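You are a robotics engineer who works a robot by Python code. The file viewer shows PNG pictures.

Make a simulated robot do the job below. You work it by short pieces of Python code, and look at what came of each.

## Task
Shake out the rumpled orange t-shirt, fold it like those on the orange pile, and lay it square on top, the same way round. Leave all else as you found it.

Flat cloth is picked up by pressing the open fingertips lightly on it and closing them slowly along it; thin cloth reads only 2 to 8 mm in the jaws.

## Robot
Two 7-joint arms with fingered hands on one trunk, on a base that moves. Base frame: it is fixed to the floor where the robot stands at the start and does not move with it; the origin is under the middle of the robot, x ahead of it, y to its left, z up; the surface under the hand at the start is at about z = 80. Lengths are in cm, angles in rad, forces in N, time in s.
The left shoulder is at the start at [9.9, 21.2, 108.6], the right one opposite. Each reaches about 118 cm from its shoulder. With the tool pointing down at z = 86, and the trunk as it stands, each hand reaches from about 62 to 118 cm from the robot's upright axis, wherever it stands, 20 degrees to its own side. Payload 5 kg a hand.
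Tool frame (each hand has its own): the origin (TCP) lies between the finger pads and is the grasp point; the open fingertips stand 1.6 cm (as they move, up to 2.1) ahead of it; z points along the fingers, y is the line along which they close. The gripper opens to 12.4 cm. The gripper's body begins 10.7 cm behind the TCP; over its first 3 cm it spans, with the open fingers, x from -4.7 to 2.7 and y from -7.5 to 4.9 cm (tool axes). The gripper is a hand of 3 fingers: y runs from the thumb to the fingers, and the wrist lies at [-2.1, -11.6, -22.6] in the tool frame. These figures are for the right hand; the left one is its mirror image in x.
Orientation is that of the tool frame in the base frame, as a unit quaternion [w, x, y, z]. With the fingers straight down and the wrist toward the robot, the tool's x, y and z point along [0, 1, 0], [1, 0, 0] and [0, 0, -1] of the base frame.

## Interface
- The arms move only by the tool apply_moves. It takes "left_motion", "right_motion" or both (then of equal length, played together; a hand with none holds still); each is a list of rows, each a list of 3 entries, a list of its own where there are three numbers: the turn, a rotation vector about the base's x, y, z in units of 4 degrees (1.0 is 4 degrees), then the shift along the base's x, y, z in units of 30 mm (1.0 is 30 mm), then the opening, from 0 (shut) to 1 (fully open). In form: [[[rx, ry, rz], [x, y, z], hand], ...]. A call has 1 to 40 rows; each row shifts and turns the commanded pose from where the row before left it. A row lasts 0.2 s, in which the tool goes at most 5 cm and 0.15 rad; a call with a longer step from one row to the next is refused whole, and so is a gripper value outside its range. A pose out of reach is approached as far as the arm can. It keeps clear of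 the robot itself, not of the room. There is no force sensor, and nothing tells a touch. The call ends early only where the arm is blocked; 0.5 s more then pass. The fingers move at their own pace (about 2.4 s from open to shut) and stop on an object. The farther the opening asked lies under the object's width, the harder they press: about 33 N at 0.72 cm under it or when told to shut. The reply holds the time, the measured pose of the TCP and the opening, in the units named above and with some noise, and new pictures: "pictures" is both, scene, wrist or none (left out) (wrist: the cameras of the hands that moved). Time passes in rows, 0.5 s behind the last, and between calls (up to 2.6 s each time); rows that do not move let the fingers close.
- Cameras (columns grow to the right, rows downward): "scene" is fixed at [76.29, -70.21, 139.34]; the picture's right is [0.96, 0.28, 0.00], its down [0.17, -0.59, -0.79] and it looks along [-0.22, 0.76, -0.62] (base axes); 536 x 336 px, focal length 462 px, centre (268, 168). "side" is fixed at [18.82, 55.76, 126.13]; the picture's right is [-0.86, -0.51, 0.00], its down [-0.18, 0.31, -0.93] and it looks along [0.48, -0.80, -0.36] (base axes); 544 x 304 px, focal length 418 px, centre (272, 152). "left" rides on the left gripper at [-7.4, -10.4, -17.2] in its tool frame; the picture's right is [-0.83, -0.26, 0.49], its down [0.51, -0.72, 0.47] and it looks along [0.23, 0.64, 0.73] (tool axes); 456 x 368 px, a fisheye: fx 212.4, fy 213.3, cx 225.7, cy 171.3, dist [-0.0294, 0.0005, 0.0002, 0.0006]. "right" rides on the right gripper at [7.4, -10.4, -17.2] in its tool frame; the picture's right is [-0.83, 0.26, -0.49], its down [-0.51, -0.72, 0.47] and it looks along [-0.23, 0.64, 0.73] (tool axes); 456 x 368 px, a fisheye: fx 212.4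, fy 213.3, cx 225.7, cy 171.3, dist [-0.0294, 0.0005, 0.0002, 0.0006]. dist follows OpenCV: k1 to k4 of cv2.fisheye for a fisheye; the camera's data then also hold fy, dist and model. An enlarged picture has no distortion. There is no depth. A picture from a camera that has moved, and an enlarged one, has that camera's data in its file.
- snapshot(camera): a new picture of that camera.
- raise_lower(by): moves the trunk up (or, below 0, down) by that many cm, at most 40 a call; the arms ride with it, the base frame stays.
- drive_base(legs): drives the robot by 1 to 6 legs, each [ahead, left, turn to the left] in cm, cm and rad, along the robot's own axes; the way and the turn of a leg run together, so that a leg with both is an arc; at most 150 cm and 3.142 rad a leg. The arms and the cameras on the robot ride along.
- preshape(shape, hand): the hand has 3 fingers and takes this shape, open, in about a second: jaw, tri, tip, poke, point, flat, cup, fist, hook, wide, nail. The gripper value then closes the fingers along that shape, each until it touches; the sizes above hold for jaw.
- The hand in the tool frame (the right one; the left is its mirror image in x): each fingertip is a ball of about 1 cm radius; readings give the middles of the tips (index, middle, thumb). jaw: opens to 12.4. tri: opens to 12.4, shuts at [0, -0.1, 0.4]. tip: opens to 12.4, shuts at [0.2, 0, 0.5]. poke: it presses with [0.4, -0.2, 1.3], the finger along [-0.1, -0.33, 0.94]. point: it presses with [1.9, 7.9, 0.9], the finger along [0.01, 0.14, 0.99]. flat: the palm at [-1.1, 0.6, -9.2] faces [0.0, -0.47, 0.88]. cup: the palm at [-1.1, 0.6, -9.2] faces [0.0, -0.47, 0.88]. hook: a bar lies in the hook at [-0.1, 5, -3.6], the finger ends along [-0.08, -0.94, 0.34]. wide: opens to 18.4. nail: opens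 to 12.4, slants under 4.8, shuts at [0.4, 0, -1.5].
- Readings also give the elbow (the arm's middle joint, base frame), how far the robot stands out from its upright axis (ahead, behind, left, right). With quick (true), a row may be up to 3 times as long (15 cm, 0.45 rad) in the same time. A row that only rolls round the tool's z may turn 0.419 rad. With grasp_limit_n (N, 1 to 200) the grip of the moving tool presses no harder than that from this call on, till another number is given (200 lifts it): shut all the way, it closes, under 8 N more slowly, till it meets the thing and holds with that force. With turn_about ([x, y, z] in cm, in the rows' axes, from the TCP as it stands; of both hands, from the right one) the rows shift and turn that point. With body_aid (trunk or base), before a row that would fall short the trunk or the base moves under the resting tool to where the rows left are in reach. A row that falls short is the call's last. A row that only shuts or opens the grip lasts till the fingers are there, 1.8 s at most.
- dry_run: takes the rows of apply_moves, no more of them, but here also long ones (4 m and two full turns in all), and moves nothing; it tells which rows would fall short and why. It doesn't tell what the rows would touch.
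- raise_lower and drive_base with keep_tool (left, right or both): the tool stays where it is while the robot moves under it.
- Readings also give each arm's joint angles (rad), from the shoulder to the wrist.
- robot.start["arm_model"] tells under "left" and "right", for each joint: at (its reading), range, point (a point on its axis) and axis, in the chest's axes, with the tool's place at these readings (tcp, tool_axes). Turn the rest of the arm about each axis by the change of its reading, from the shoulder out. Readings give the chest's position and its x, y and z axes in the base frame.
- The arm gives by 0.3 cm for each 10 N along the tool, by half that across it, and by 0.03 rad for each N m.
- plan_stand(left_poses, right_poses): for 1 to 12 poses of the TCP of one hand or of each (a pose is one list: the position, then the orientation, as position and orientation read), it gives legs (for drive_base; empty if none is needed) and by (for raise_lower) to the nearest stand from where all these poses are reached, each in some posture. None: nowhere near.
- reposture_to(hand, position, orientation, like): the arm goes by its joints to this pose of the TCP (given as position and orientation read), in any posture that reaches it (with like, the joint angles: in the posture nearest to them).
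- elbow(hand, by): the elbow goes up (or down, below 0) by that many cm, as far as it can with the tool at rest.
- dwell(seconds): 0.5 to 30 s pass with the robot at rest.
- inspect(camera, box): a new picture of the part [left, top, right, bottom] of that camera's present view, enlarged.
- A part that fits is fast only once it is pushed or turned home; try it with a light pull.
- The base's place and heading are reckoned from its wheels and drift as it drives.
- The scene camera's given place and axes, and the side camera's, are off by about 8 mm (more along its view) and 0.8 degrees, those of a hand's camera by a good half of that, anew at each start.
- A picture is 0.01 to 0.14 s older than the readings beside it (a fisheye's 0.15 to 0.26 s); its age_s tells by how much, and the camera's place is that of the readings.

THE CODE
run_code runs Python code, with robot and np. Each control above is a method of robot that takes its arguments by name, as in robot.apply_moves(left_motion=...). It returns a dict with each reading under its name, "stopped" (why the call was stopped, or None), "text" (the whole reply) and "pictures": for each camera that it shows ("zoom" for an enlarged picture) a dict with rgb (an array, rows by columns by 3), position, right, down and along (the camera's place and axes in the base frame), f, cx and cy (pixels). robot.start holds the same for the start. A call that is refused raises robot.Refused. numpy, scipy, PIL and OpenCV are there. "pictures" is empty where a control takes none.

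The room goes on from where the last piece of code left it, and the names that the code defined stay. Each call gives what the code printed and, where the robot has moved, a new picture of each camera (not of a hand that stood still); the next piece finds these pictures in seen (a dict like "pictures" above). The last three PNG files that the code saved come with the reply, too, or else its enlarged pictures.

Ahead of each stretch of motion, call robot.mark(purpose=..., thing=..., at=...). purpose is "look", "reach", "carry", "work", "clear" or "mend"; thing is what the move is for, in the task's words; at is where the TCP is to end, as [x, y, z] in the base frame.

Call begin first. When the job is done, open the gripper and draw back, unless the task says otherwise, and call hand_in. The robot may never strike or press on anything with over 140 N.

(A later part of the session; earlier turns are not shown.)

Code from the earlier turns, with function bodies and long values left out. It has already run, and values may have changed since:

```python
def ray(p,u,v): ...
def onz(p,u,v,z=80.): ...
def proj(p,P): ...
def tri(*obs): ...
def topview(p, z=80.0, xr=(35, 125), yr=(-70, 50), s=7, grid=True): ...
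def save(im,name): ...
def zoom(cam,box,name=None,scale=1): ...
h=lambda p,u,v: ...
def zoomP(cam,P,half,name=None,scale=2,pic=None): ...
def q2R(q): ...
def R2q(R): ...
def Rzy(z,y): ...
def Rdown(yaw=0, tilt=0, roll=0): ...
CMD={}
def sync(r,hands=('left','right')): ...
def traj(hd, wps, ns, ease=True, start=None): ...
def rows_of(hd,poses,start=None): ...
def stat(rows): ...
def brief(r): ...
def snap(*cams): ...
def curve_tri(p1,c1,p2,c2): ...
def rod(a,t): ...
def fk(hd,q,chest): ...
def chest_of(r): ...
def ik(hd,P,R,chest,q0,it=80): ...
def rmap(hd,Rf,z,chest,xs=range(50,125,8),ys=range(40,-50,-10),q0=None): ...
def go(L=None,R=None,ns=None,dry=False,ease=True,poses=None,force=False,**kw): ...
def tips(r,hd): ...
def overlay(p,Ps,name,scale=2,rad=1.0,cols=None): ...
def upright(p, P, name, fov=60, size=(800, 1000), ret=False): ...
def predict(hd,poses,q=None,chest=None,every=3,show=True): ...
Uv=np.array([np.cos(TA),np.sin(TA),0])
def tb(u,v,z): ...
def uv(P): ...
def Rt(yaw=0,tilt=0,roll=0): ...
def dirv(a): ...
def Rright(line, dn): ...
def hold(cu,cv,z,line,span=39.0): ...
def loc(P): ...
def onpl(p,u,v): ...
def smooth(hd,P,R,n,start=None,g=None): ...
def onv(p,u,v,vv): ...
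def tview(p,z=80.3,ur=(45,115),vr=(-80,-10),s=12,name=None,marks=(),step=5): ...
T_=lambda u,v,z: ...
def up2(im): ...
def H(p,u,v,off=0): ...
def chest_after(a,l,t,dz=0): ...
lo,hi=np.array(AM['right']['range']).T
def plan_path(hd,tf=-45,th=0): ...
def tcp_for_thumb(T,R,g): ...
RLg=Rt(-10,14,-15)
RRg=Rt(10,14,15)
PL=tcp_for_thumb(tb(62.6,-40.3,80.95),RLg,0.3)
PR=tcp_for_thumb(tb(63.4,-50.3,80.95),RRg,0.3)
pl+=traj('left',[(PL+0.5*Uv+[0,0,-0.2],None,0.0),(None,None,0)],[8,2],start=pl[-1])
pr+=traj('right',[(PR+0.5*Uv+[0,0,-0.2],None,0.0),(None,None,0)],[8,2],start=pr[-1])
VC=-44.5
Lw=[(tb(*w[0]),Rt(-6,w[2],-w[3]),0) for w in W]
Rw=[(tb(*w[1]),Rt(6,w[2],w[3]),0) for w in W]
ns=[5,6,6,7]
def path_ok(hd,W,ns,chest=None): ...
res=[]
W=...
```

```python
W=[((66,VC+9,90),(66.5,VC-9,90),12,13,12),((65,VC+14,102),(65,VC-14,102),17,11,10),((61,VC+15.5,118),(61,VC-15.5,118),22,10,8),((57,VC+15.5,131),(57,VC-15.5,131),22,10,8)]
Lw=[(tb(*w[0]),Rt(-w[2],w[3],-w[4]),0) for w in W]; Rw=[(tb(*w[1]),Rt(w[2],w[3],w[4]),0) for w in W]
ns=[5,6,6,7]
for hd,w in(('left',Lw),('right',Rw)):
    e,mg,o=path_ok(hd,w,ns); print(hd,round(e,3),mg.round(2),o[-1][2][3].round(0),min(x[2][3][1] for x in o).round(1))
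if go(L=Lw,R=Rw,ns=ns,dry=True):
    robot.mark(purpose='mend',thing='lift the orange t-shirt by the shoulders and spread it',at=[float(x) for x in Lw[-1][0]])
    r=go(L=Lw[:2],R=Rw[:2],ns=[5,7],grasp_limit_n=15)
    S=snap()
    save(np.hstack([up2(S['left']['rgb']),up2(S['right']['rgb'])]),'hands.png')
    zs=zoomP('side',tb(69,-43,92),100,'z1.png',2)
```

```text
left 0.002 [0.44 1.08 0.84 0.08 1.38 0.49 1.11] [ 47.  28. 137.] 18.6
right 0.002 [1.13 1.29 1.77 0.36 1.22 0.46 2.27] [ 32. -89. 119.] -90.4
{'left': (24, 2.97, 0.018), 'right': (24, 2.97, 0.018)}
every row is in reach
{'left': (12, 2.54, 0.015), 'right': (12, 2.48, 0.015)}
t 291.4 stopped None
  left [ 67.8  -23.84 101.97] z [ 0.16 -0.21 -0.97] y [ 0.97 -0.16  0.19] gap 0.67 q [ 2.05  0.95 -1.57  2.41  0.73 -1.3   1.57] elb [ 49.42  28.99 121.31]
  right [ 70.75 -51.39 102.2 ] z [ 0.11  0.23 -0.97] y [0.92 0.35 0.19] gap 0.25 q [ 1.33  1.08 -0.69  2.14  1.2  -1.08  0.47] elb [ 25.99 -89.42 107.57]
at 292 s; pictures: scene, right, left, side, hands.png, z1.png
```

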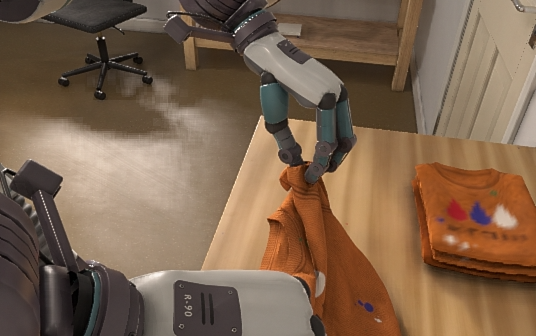

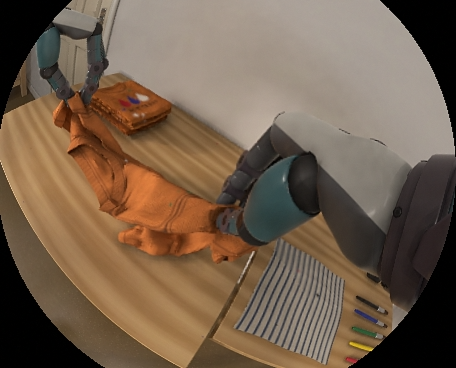

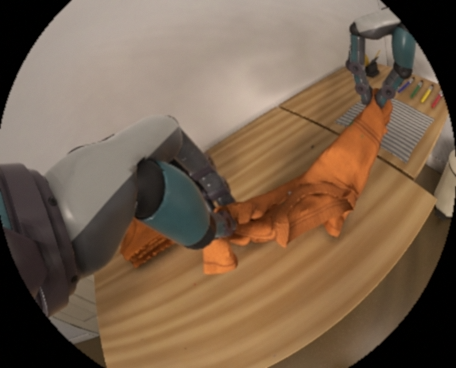

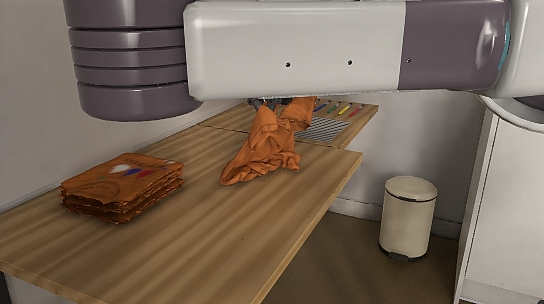

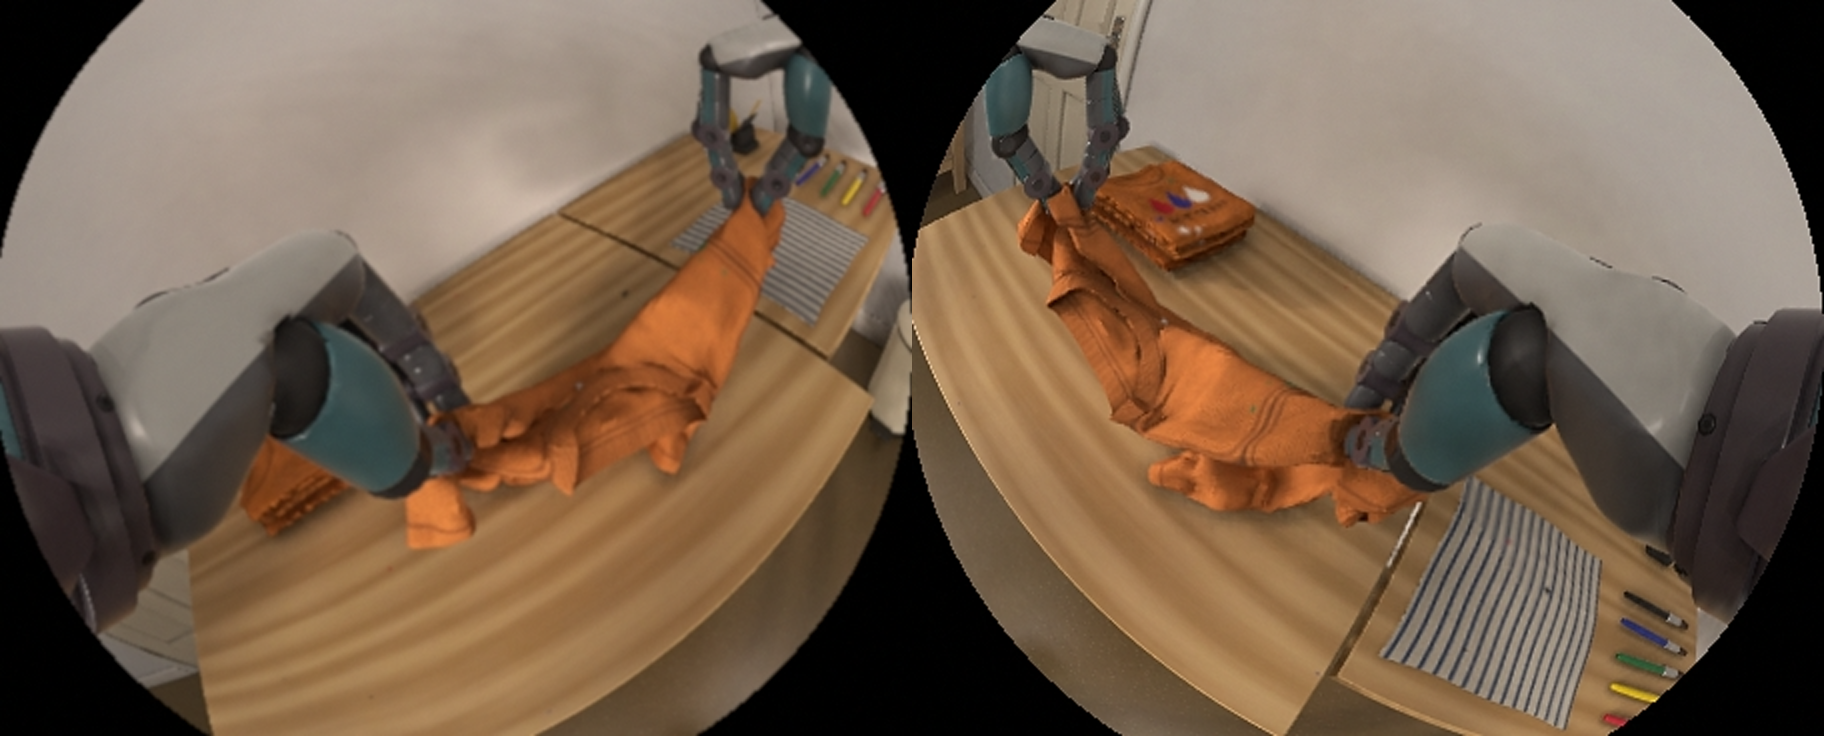

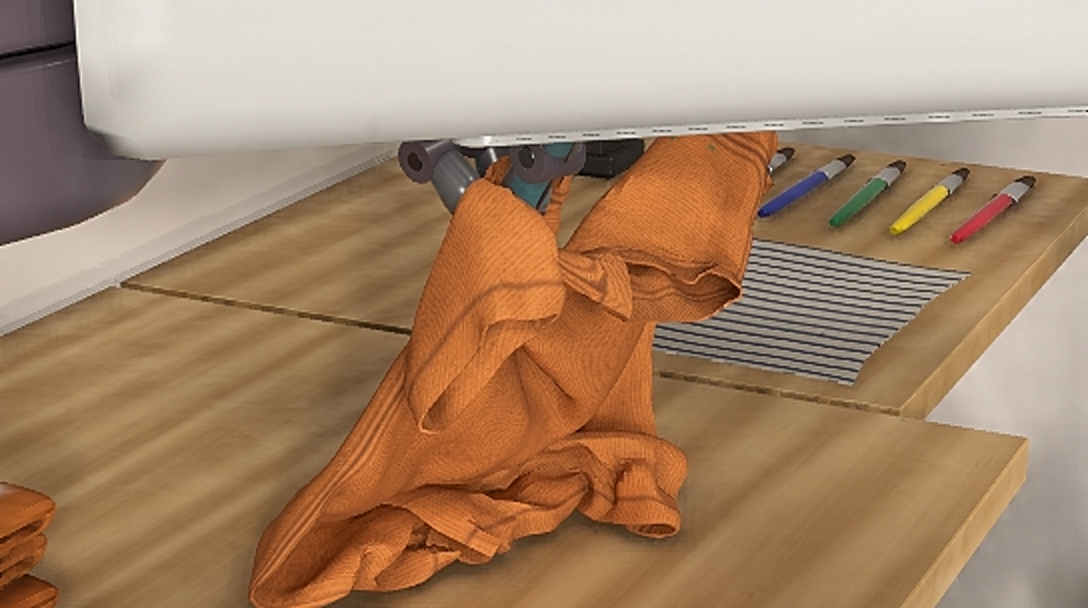

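```python
a=zoomP('left',CMD['right'][0]+[0,0,-3],40,None); b=zoomP('right',CMD['left'][0]+[0,-3,-4],50,None)
save(np.hstack([up2(a['rgb']),up2(b['rgb'])]),'hands.png')
zc=zoomP('scene',CMD['left'][0]+[0,-2,-4],70,'z1.png',2)
c=zoomP('left',CMD['left'][0]+[0,-4,-3],70,None); d=zoomP('right',CMD['right'][0]+[0,2,-3],60,None)
save(np.hstack([up2(c['rgb']),up2(d['rgb'])]),'own.png')
```

```text
at 292 s; pictures: hands.png, z1.png, own.png
```

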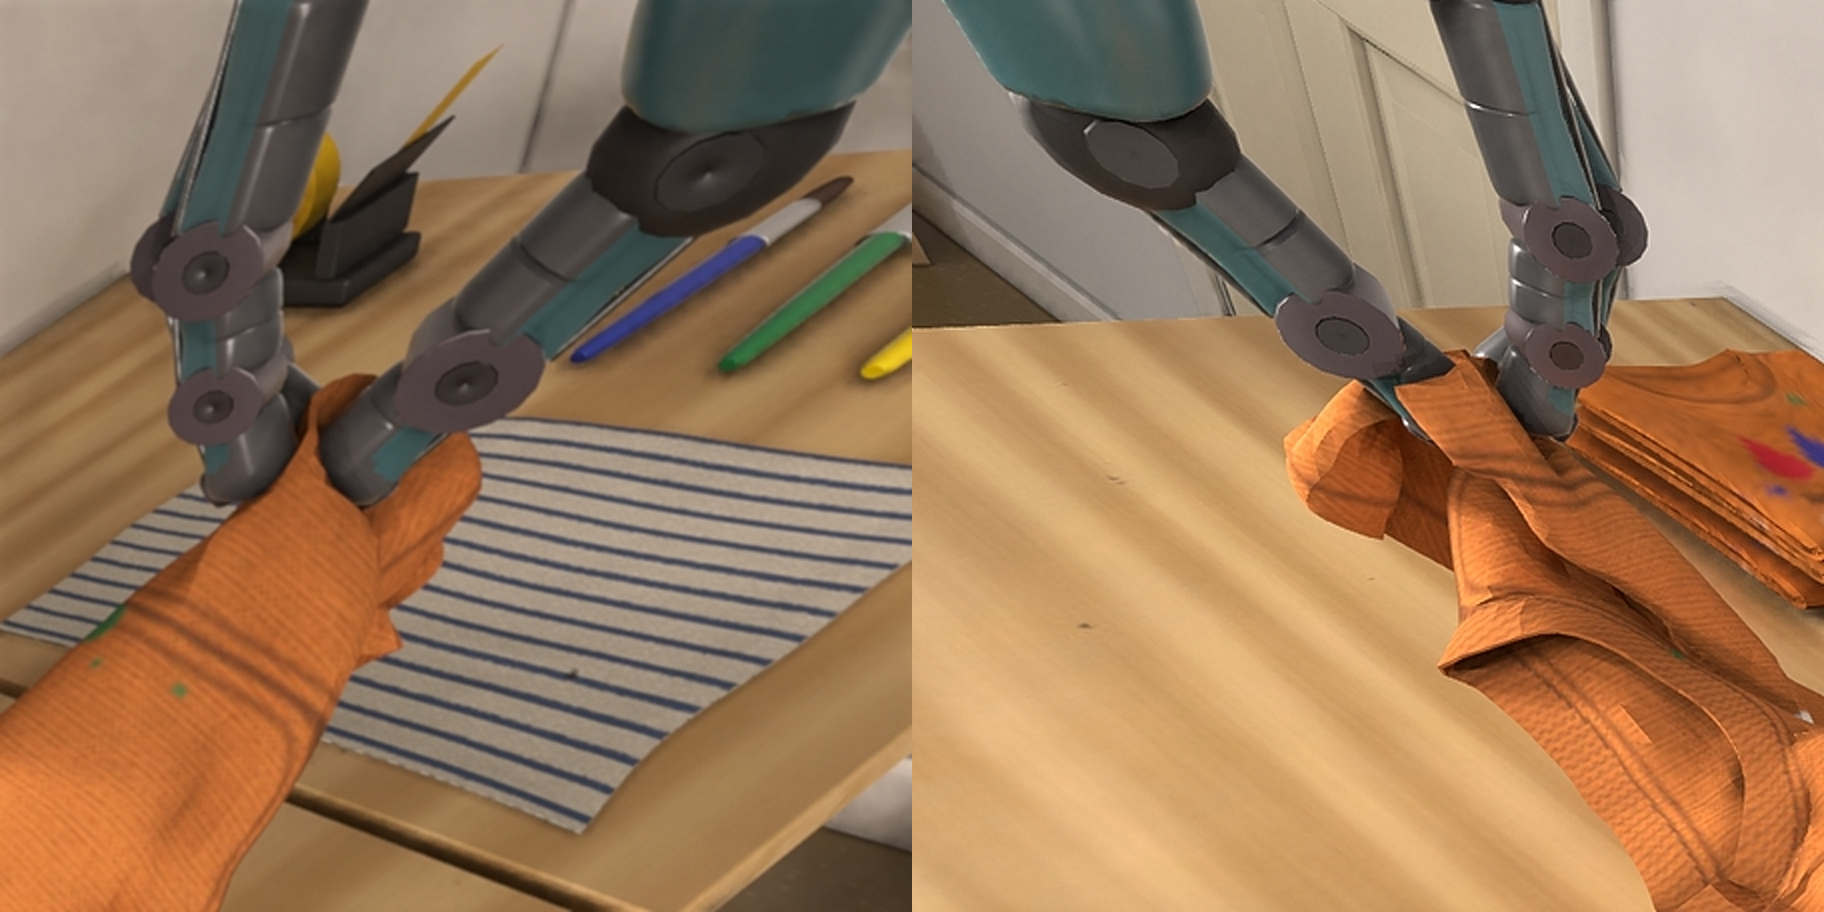

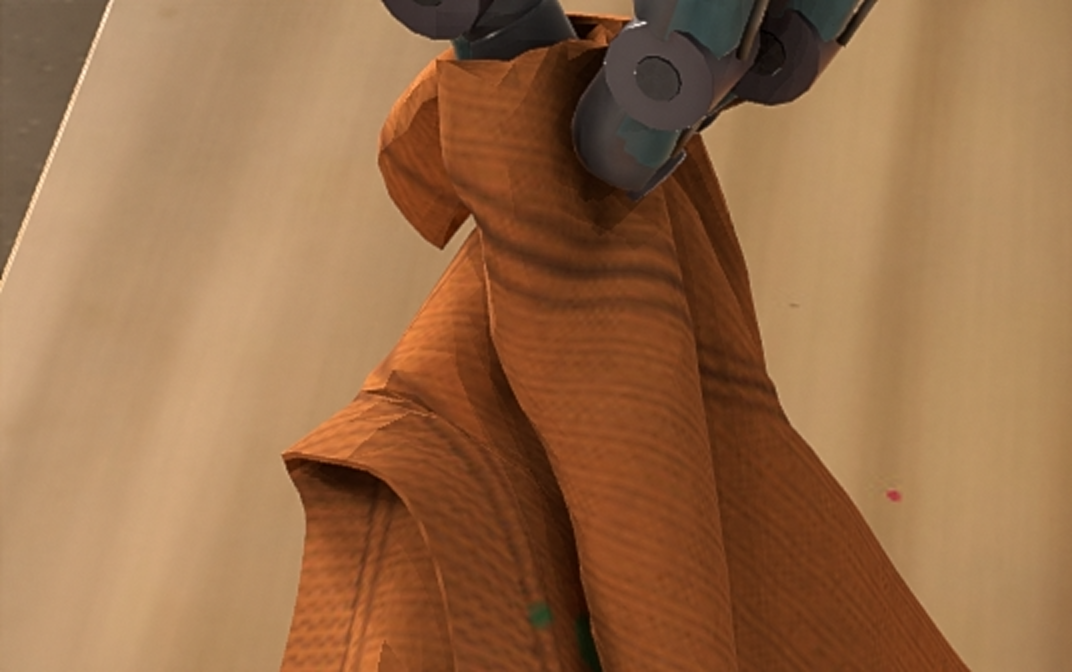

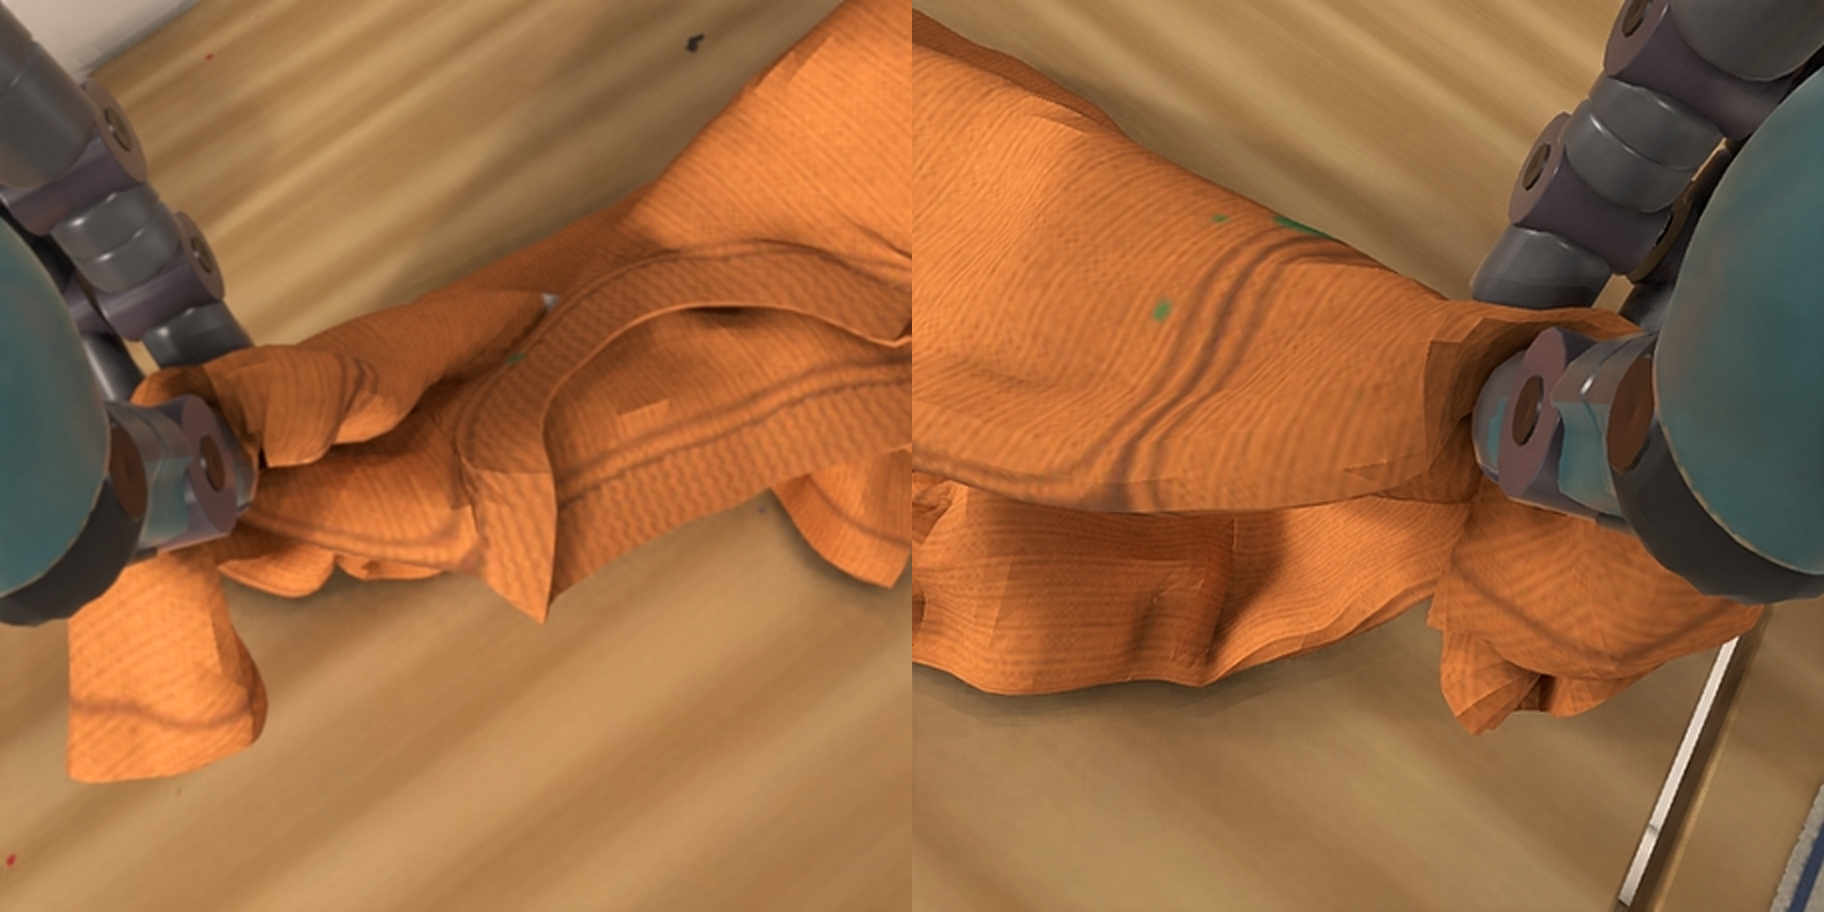

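```python
Lw=[(tb(61.5,-30.3,118),Rt(-22,10,-8),0),(tb(57,-30.2,131),Rt(-22,10,-8),0)]
Rw=[(tb(61.5,-60.3,118),Rt(22,10,8),0),(tb(57,-60.8,131),Rt(22,10,8),0)]
r=go(L=Lw,R=Rw,ns=[7,8],grasp_limit_n=15)
S=snap()
save(np.hstack([up2(S['left']['rgb']),up2(S['right']['rgb'])]),'hands.png')
zs=zoomP('side',tb(57,-45,102),160,'z1.png',2)
save(up2(S['scene']['rgb']),'scene.png')
```

```text
{'left': (15, 3.12, 0.014), 'right': (15, 3.14, 0.014)}
t 295.3 stopped None
  left [ 59.89 -24.21 130.97] z [ 0.13 -0.18 -0.97] y [ 0.95 -0.25  0.18] gap 0.35 q [ 2.52  0.88 -1.26  2.31  1.46 -1.52  1.37] elb [ 47.72  26.99 137.4 ]
  right [ 62.86 -54.52 131.08] z [ 0.09  0.2  -0.98] y [0.88 0.44 0.17] gap 0.0 q [ 1.83  1.04 -0.54  2.05  1.64 -1.55  0.45] elb [ 32.05 -89.95 119.08]
at 298 s; pictures: scene, right, left, side, hands.png, z1.png, scene.png
```

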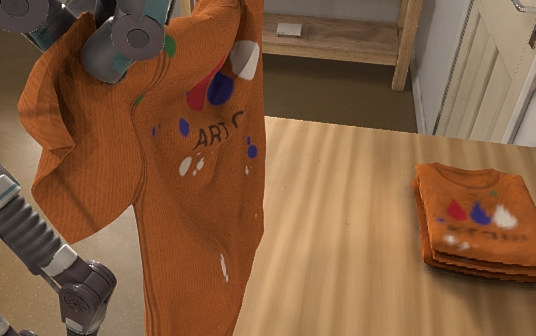

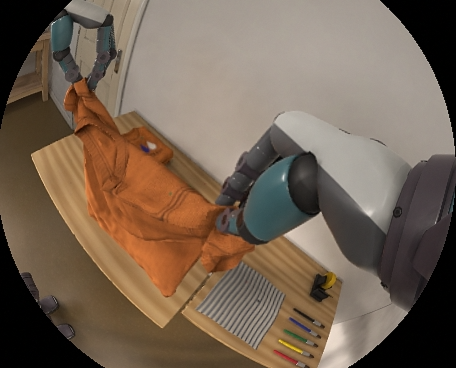

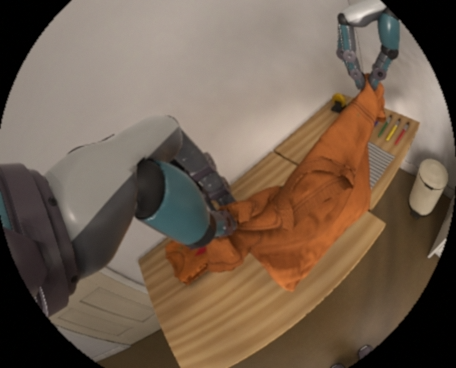

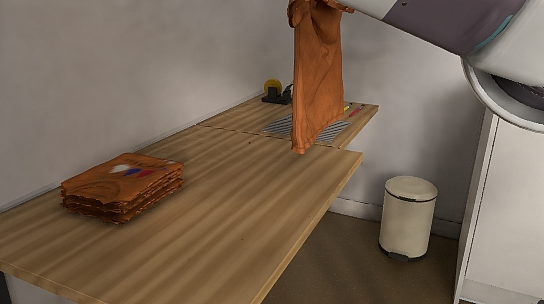

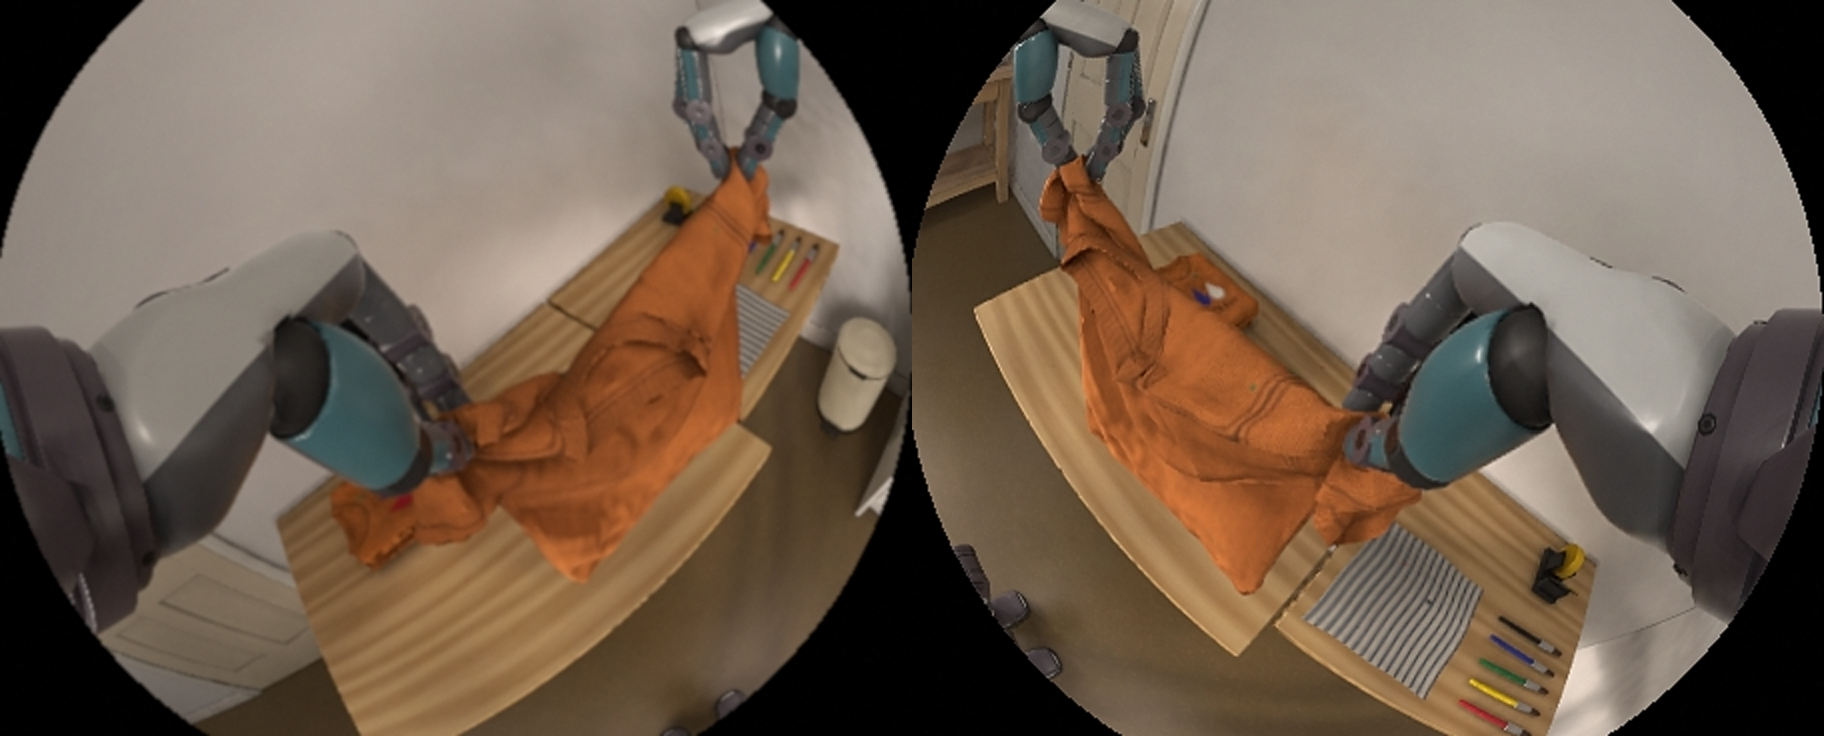

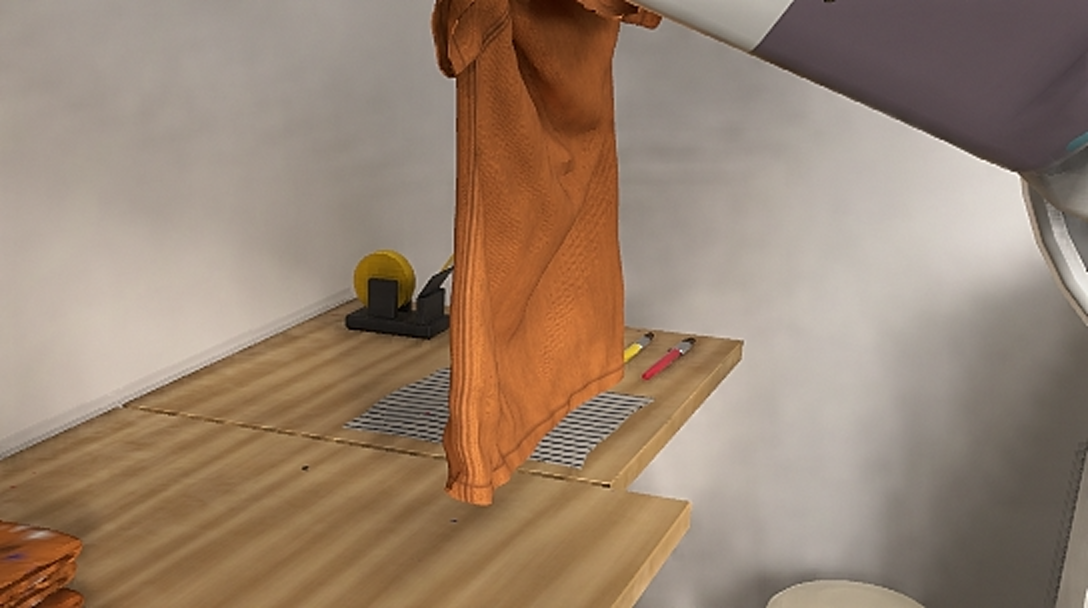

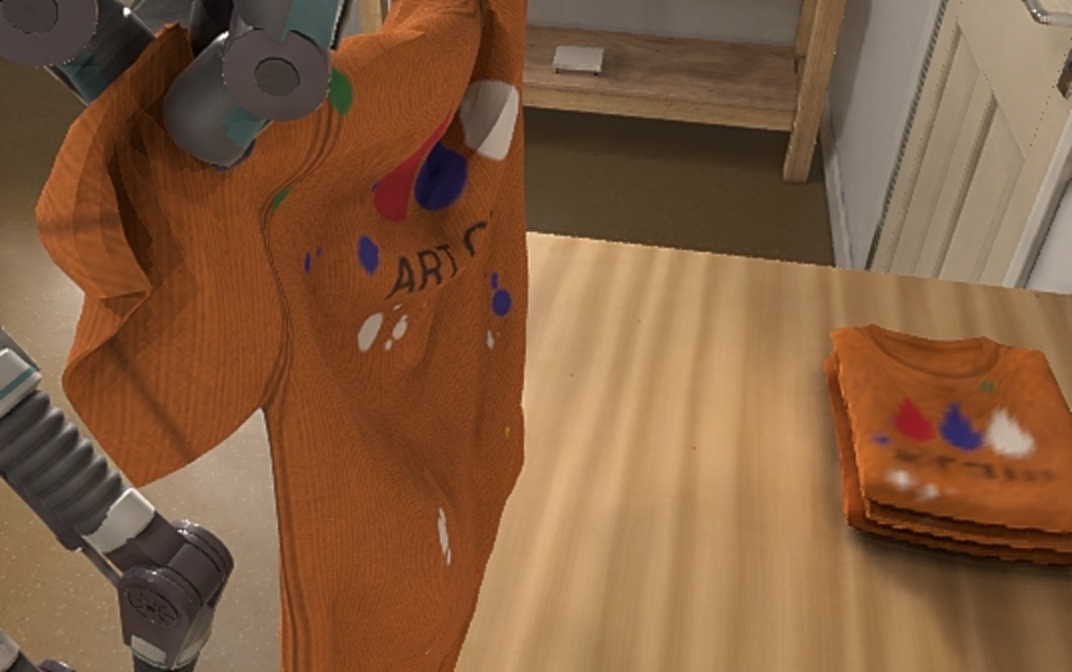

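```python
X,e=tri((S['left'],583/2,580/2),H(zs,470,503)); print('L hem',np.round(uv(X),1),e)
X,e=tri((S['right'],(1245-912)/2,592/2),H(zs,622,385)); print('R hem',np.round(uv(X),1),e)
X,e=tri((S['left'],585/2,458/2),(S['right'],(1062-912)/2,264/2)); print('L collar',np.round(uv(X),1),e)
X,e=tri((S['left'],706/2,376/2),(S['right'],(1135-912)/2,390/2)); print('R collar',np.round(uv(X),1),e)
a=zoomP('left',tb(56,-44,126),80,None); b=zoomP('right',tb(56,-44,126),80,None)
save(np.hstack([up2(a['rgb']),up2(b['rgb'])]),'hands.png')
```

```text
L hem [ 57.  -31.1  91.1] [0.36, 0.36]
R hem [ 55.9 -62.2  91.5] [0.3, 0.3]
L collar [ 53.6 -35.4 125.1] [0.0, 0.0]
R collar [ 53.1 -46.6 121.5] [0.39, 0.39]
at 298 s; pictures: hands.png
```

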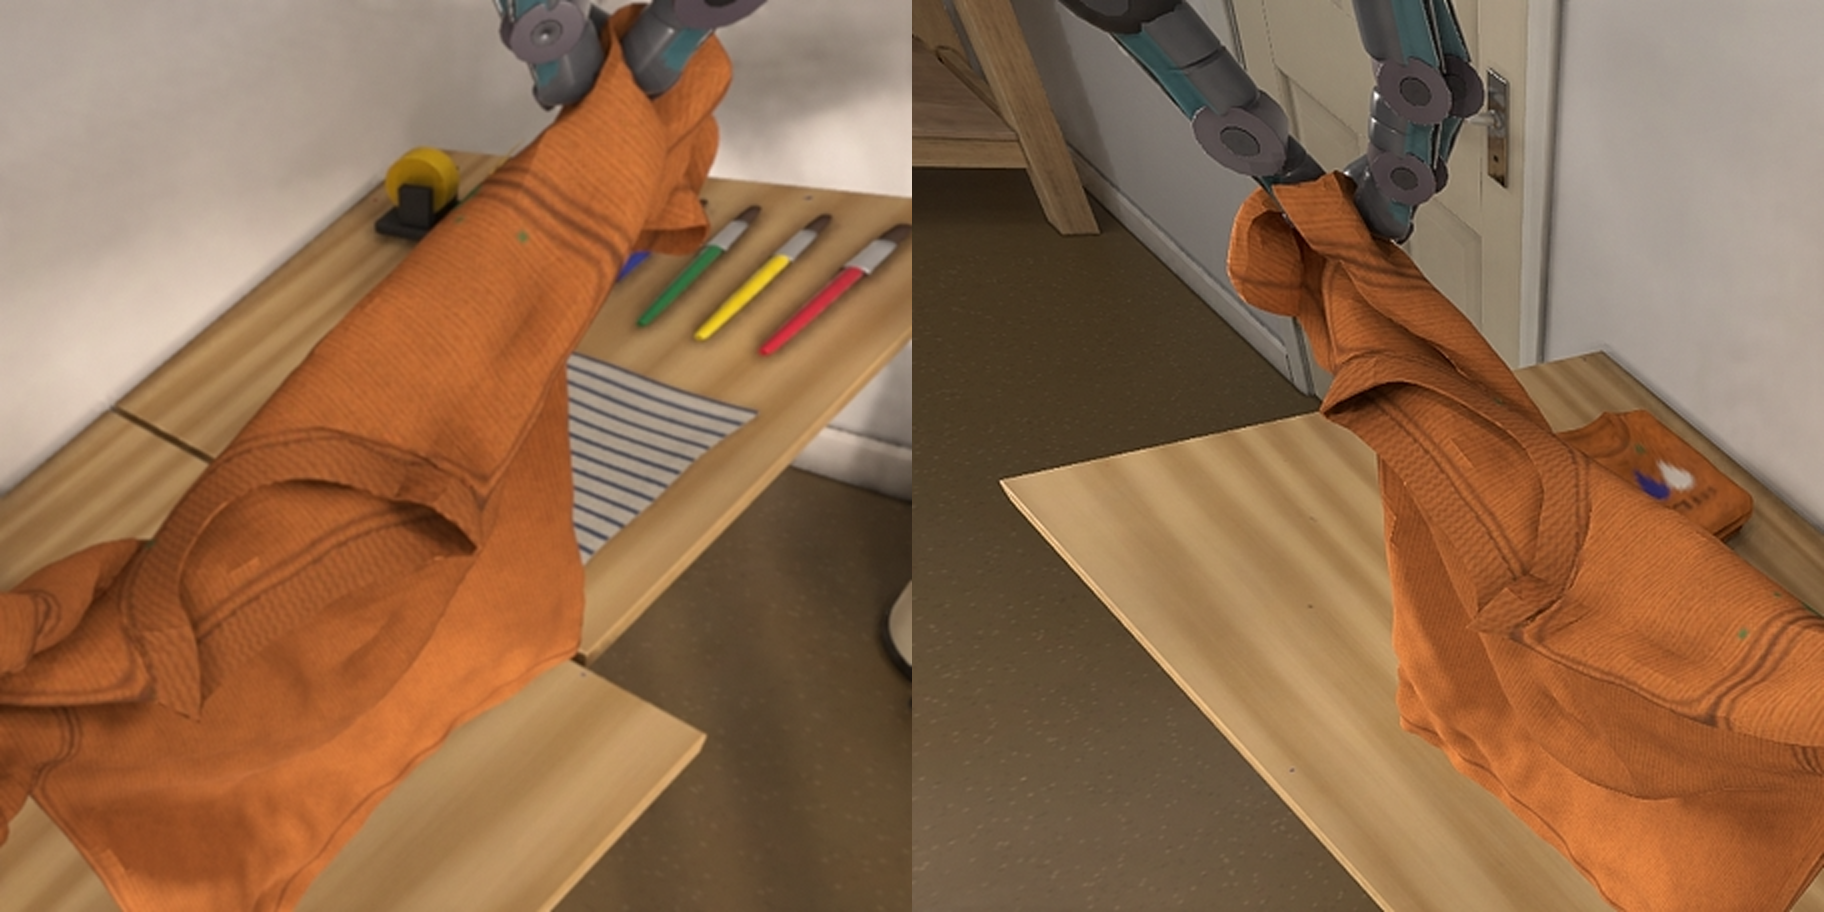

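```python
robot.mark(purpose='mend',thing='lay the orange t-shirt flat on the table again, print down',at=[float(x) for x in tb(96,-29.5,84)])
Lw=[(tb(55.8,-28.6,122.5),Rt(-25,4,-10),0)]
Rw=[(tb(55.8,-63.2,122.5),Rt(25,4,10),0)]
if go(L=Lw,R=Rw,ns=[7],dry=True):
    r=go(L=Lw,R=Rw,ns=[7],grasp_limit_n=15)
    S=snap()
    a=zoomP('left',tb(55,-44,117),85,None); b=zoomP('right',tb(55,-44,117),85,None)
    save(np.hstack([up2(a['rgb']),up2(b['rgb'])]),'hands.png')
    zs=zoomP('side',tb(57,-45,98),160,'z1.png',2)
```

```text
{'left': (7, 1.86, 0.018), 'right': (7, 1.9, 0.018)}
every row is in reach
{'left': (7, 1.86, 0.018), 'right': (7, 1.9, 0.018)}
t 299.5 stopped None
  left [ 58.47 -22.65 122.62] z [ 0.01 -0.19 -0.98] y [ 0.95 -0.31  0.07] gap 0.35 q [ 2.39  0.98 -1.29  2.4   1.46 -1.42  1.33] elb [ 46.77  29.91 132.47]
  right [ 62.03 -56.88 122.63] z [-0.03  0.18 -0.98] y [0.86 0.5  0.07] gap 0.0 q [ 1.66  1.14 -0.54  2.08  1.71 -1.49  0.32] elb [ 26.86 -91.3  116.21]
at 301 s; pictures: scene, right, left, side, hands.png, z1.png
```

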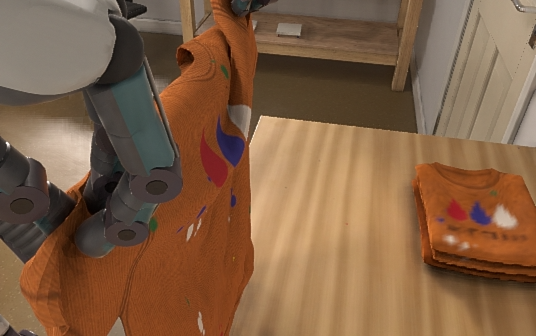

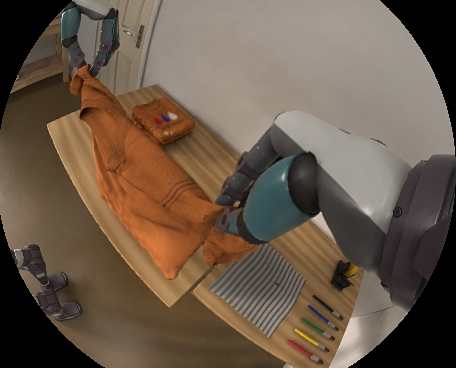

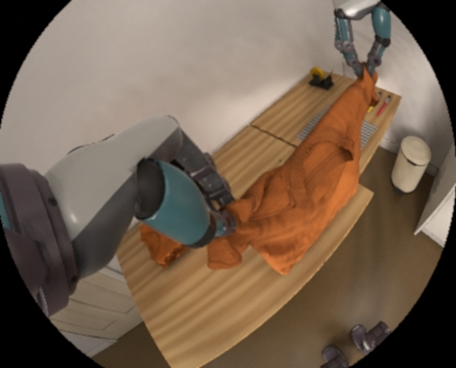

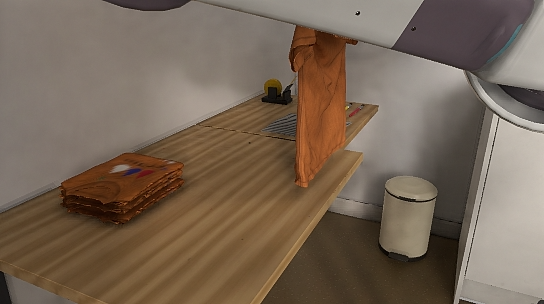

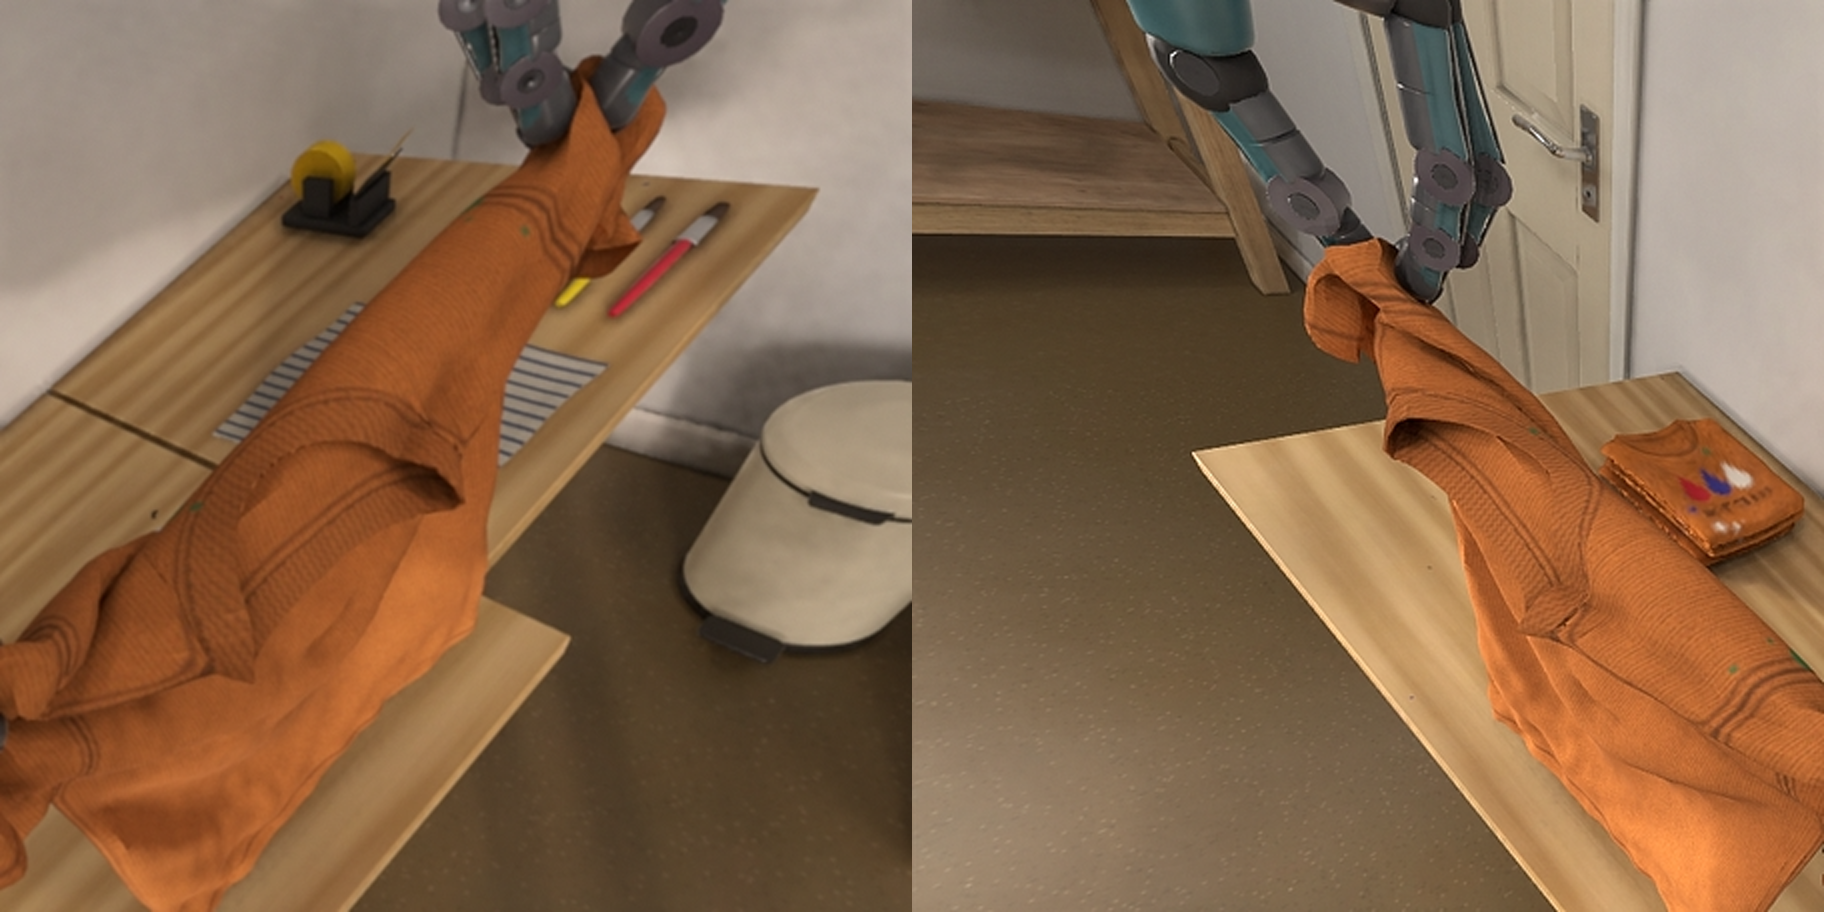

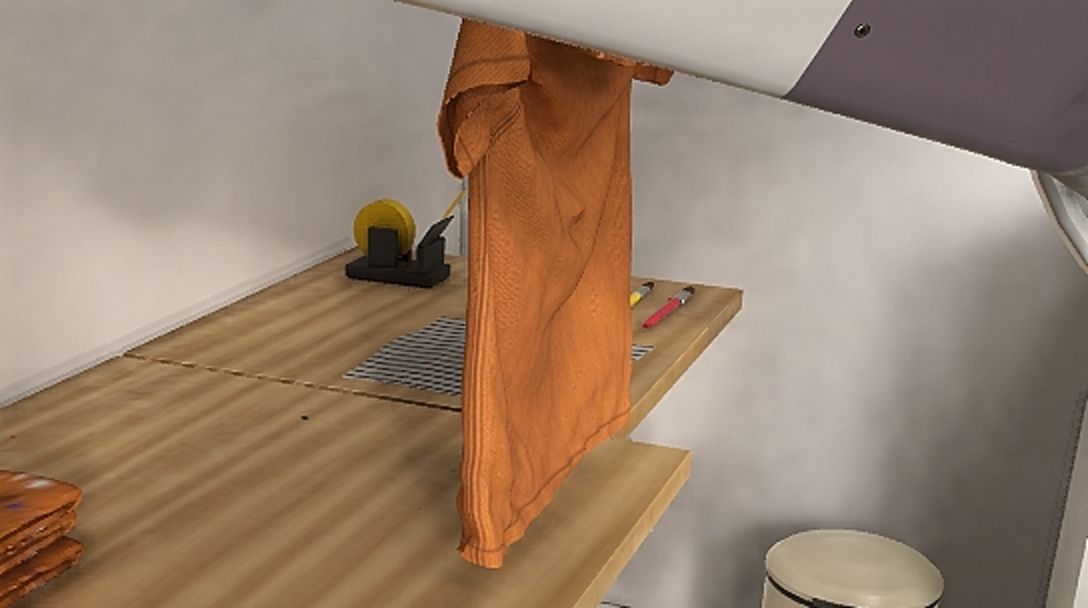

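```python
K=[(56.8,118.5,-28.7,-63.3,25,4,10),(62.5,112,-28.9,-63.5,22,0,8),(73,102.5,-29.2,-63.8,16,-6,5),(85,92.5,-29.4,-64.1,10,-12,2),(95.3,84.3,-29.5,-64.4,6,-18,0)]
Lw=[(tb(k[0],k[2],k[1]),Rt(-k[4],k[5],-k[6]),0) for k in K]; Rw=[(tb(k[0],k[3],k[1]),Rt(k[4],k[5],k[6]),0) for k in K]
ns=[3,3,4,4,4]
if go(L=Lw,R=Rw,ns=ns,dry=True):
    r=go(L=Lw,R=Rw,ns=ns,grasp_limit_n=12)
    S=snap()
    save(np.hstack([up2(S['left']['rgb']),up2(S['right']['rgb'])]),'hands.png')
    zs=zoomP('side',tb(78,-45,82),130,'z1.png',2)
    a2=tview(S['left'],81,(45,110),(-75,-18),10); b2=tview(S['right'],81,(45,110),(-75,-18),10)
    save(np.hstack([a2,b2]),'tv.png')
```

```text
{'left': (18, 4.3, 0.038), 'right': (18, 4.3, 0.038)}
every row is in reach
{'left': (18, 4.3, 0.038), 'right': (18, 4.3, 0.038)}
t 305.7 stopped None
  left [ 97.79 -19.62  84.18] z [-0.3   0.   -0.95] y [ 0.95 -0.01 -0.3 ] gap 0.11 q [ 1.94  0.51 -1.63  1.18  1.26 -1.18  0.85] elb [ 60.38  10.95 116.51]
  right [101.56 -54.16  84.35] z [-0.3  -0.07 -0.95] y [ 0.93  0.2  -0.31] gap 0.0 q [ 1.76  0.3  -1.02  0.69  1.03 -1.28 -0.02] elb [ 54.13 -62.6  109.51]
at 306 s; pictures: scene, right, left, side, hands.png, z1.png, tv.png
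```

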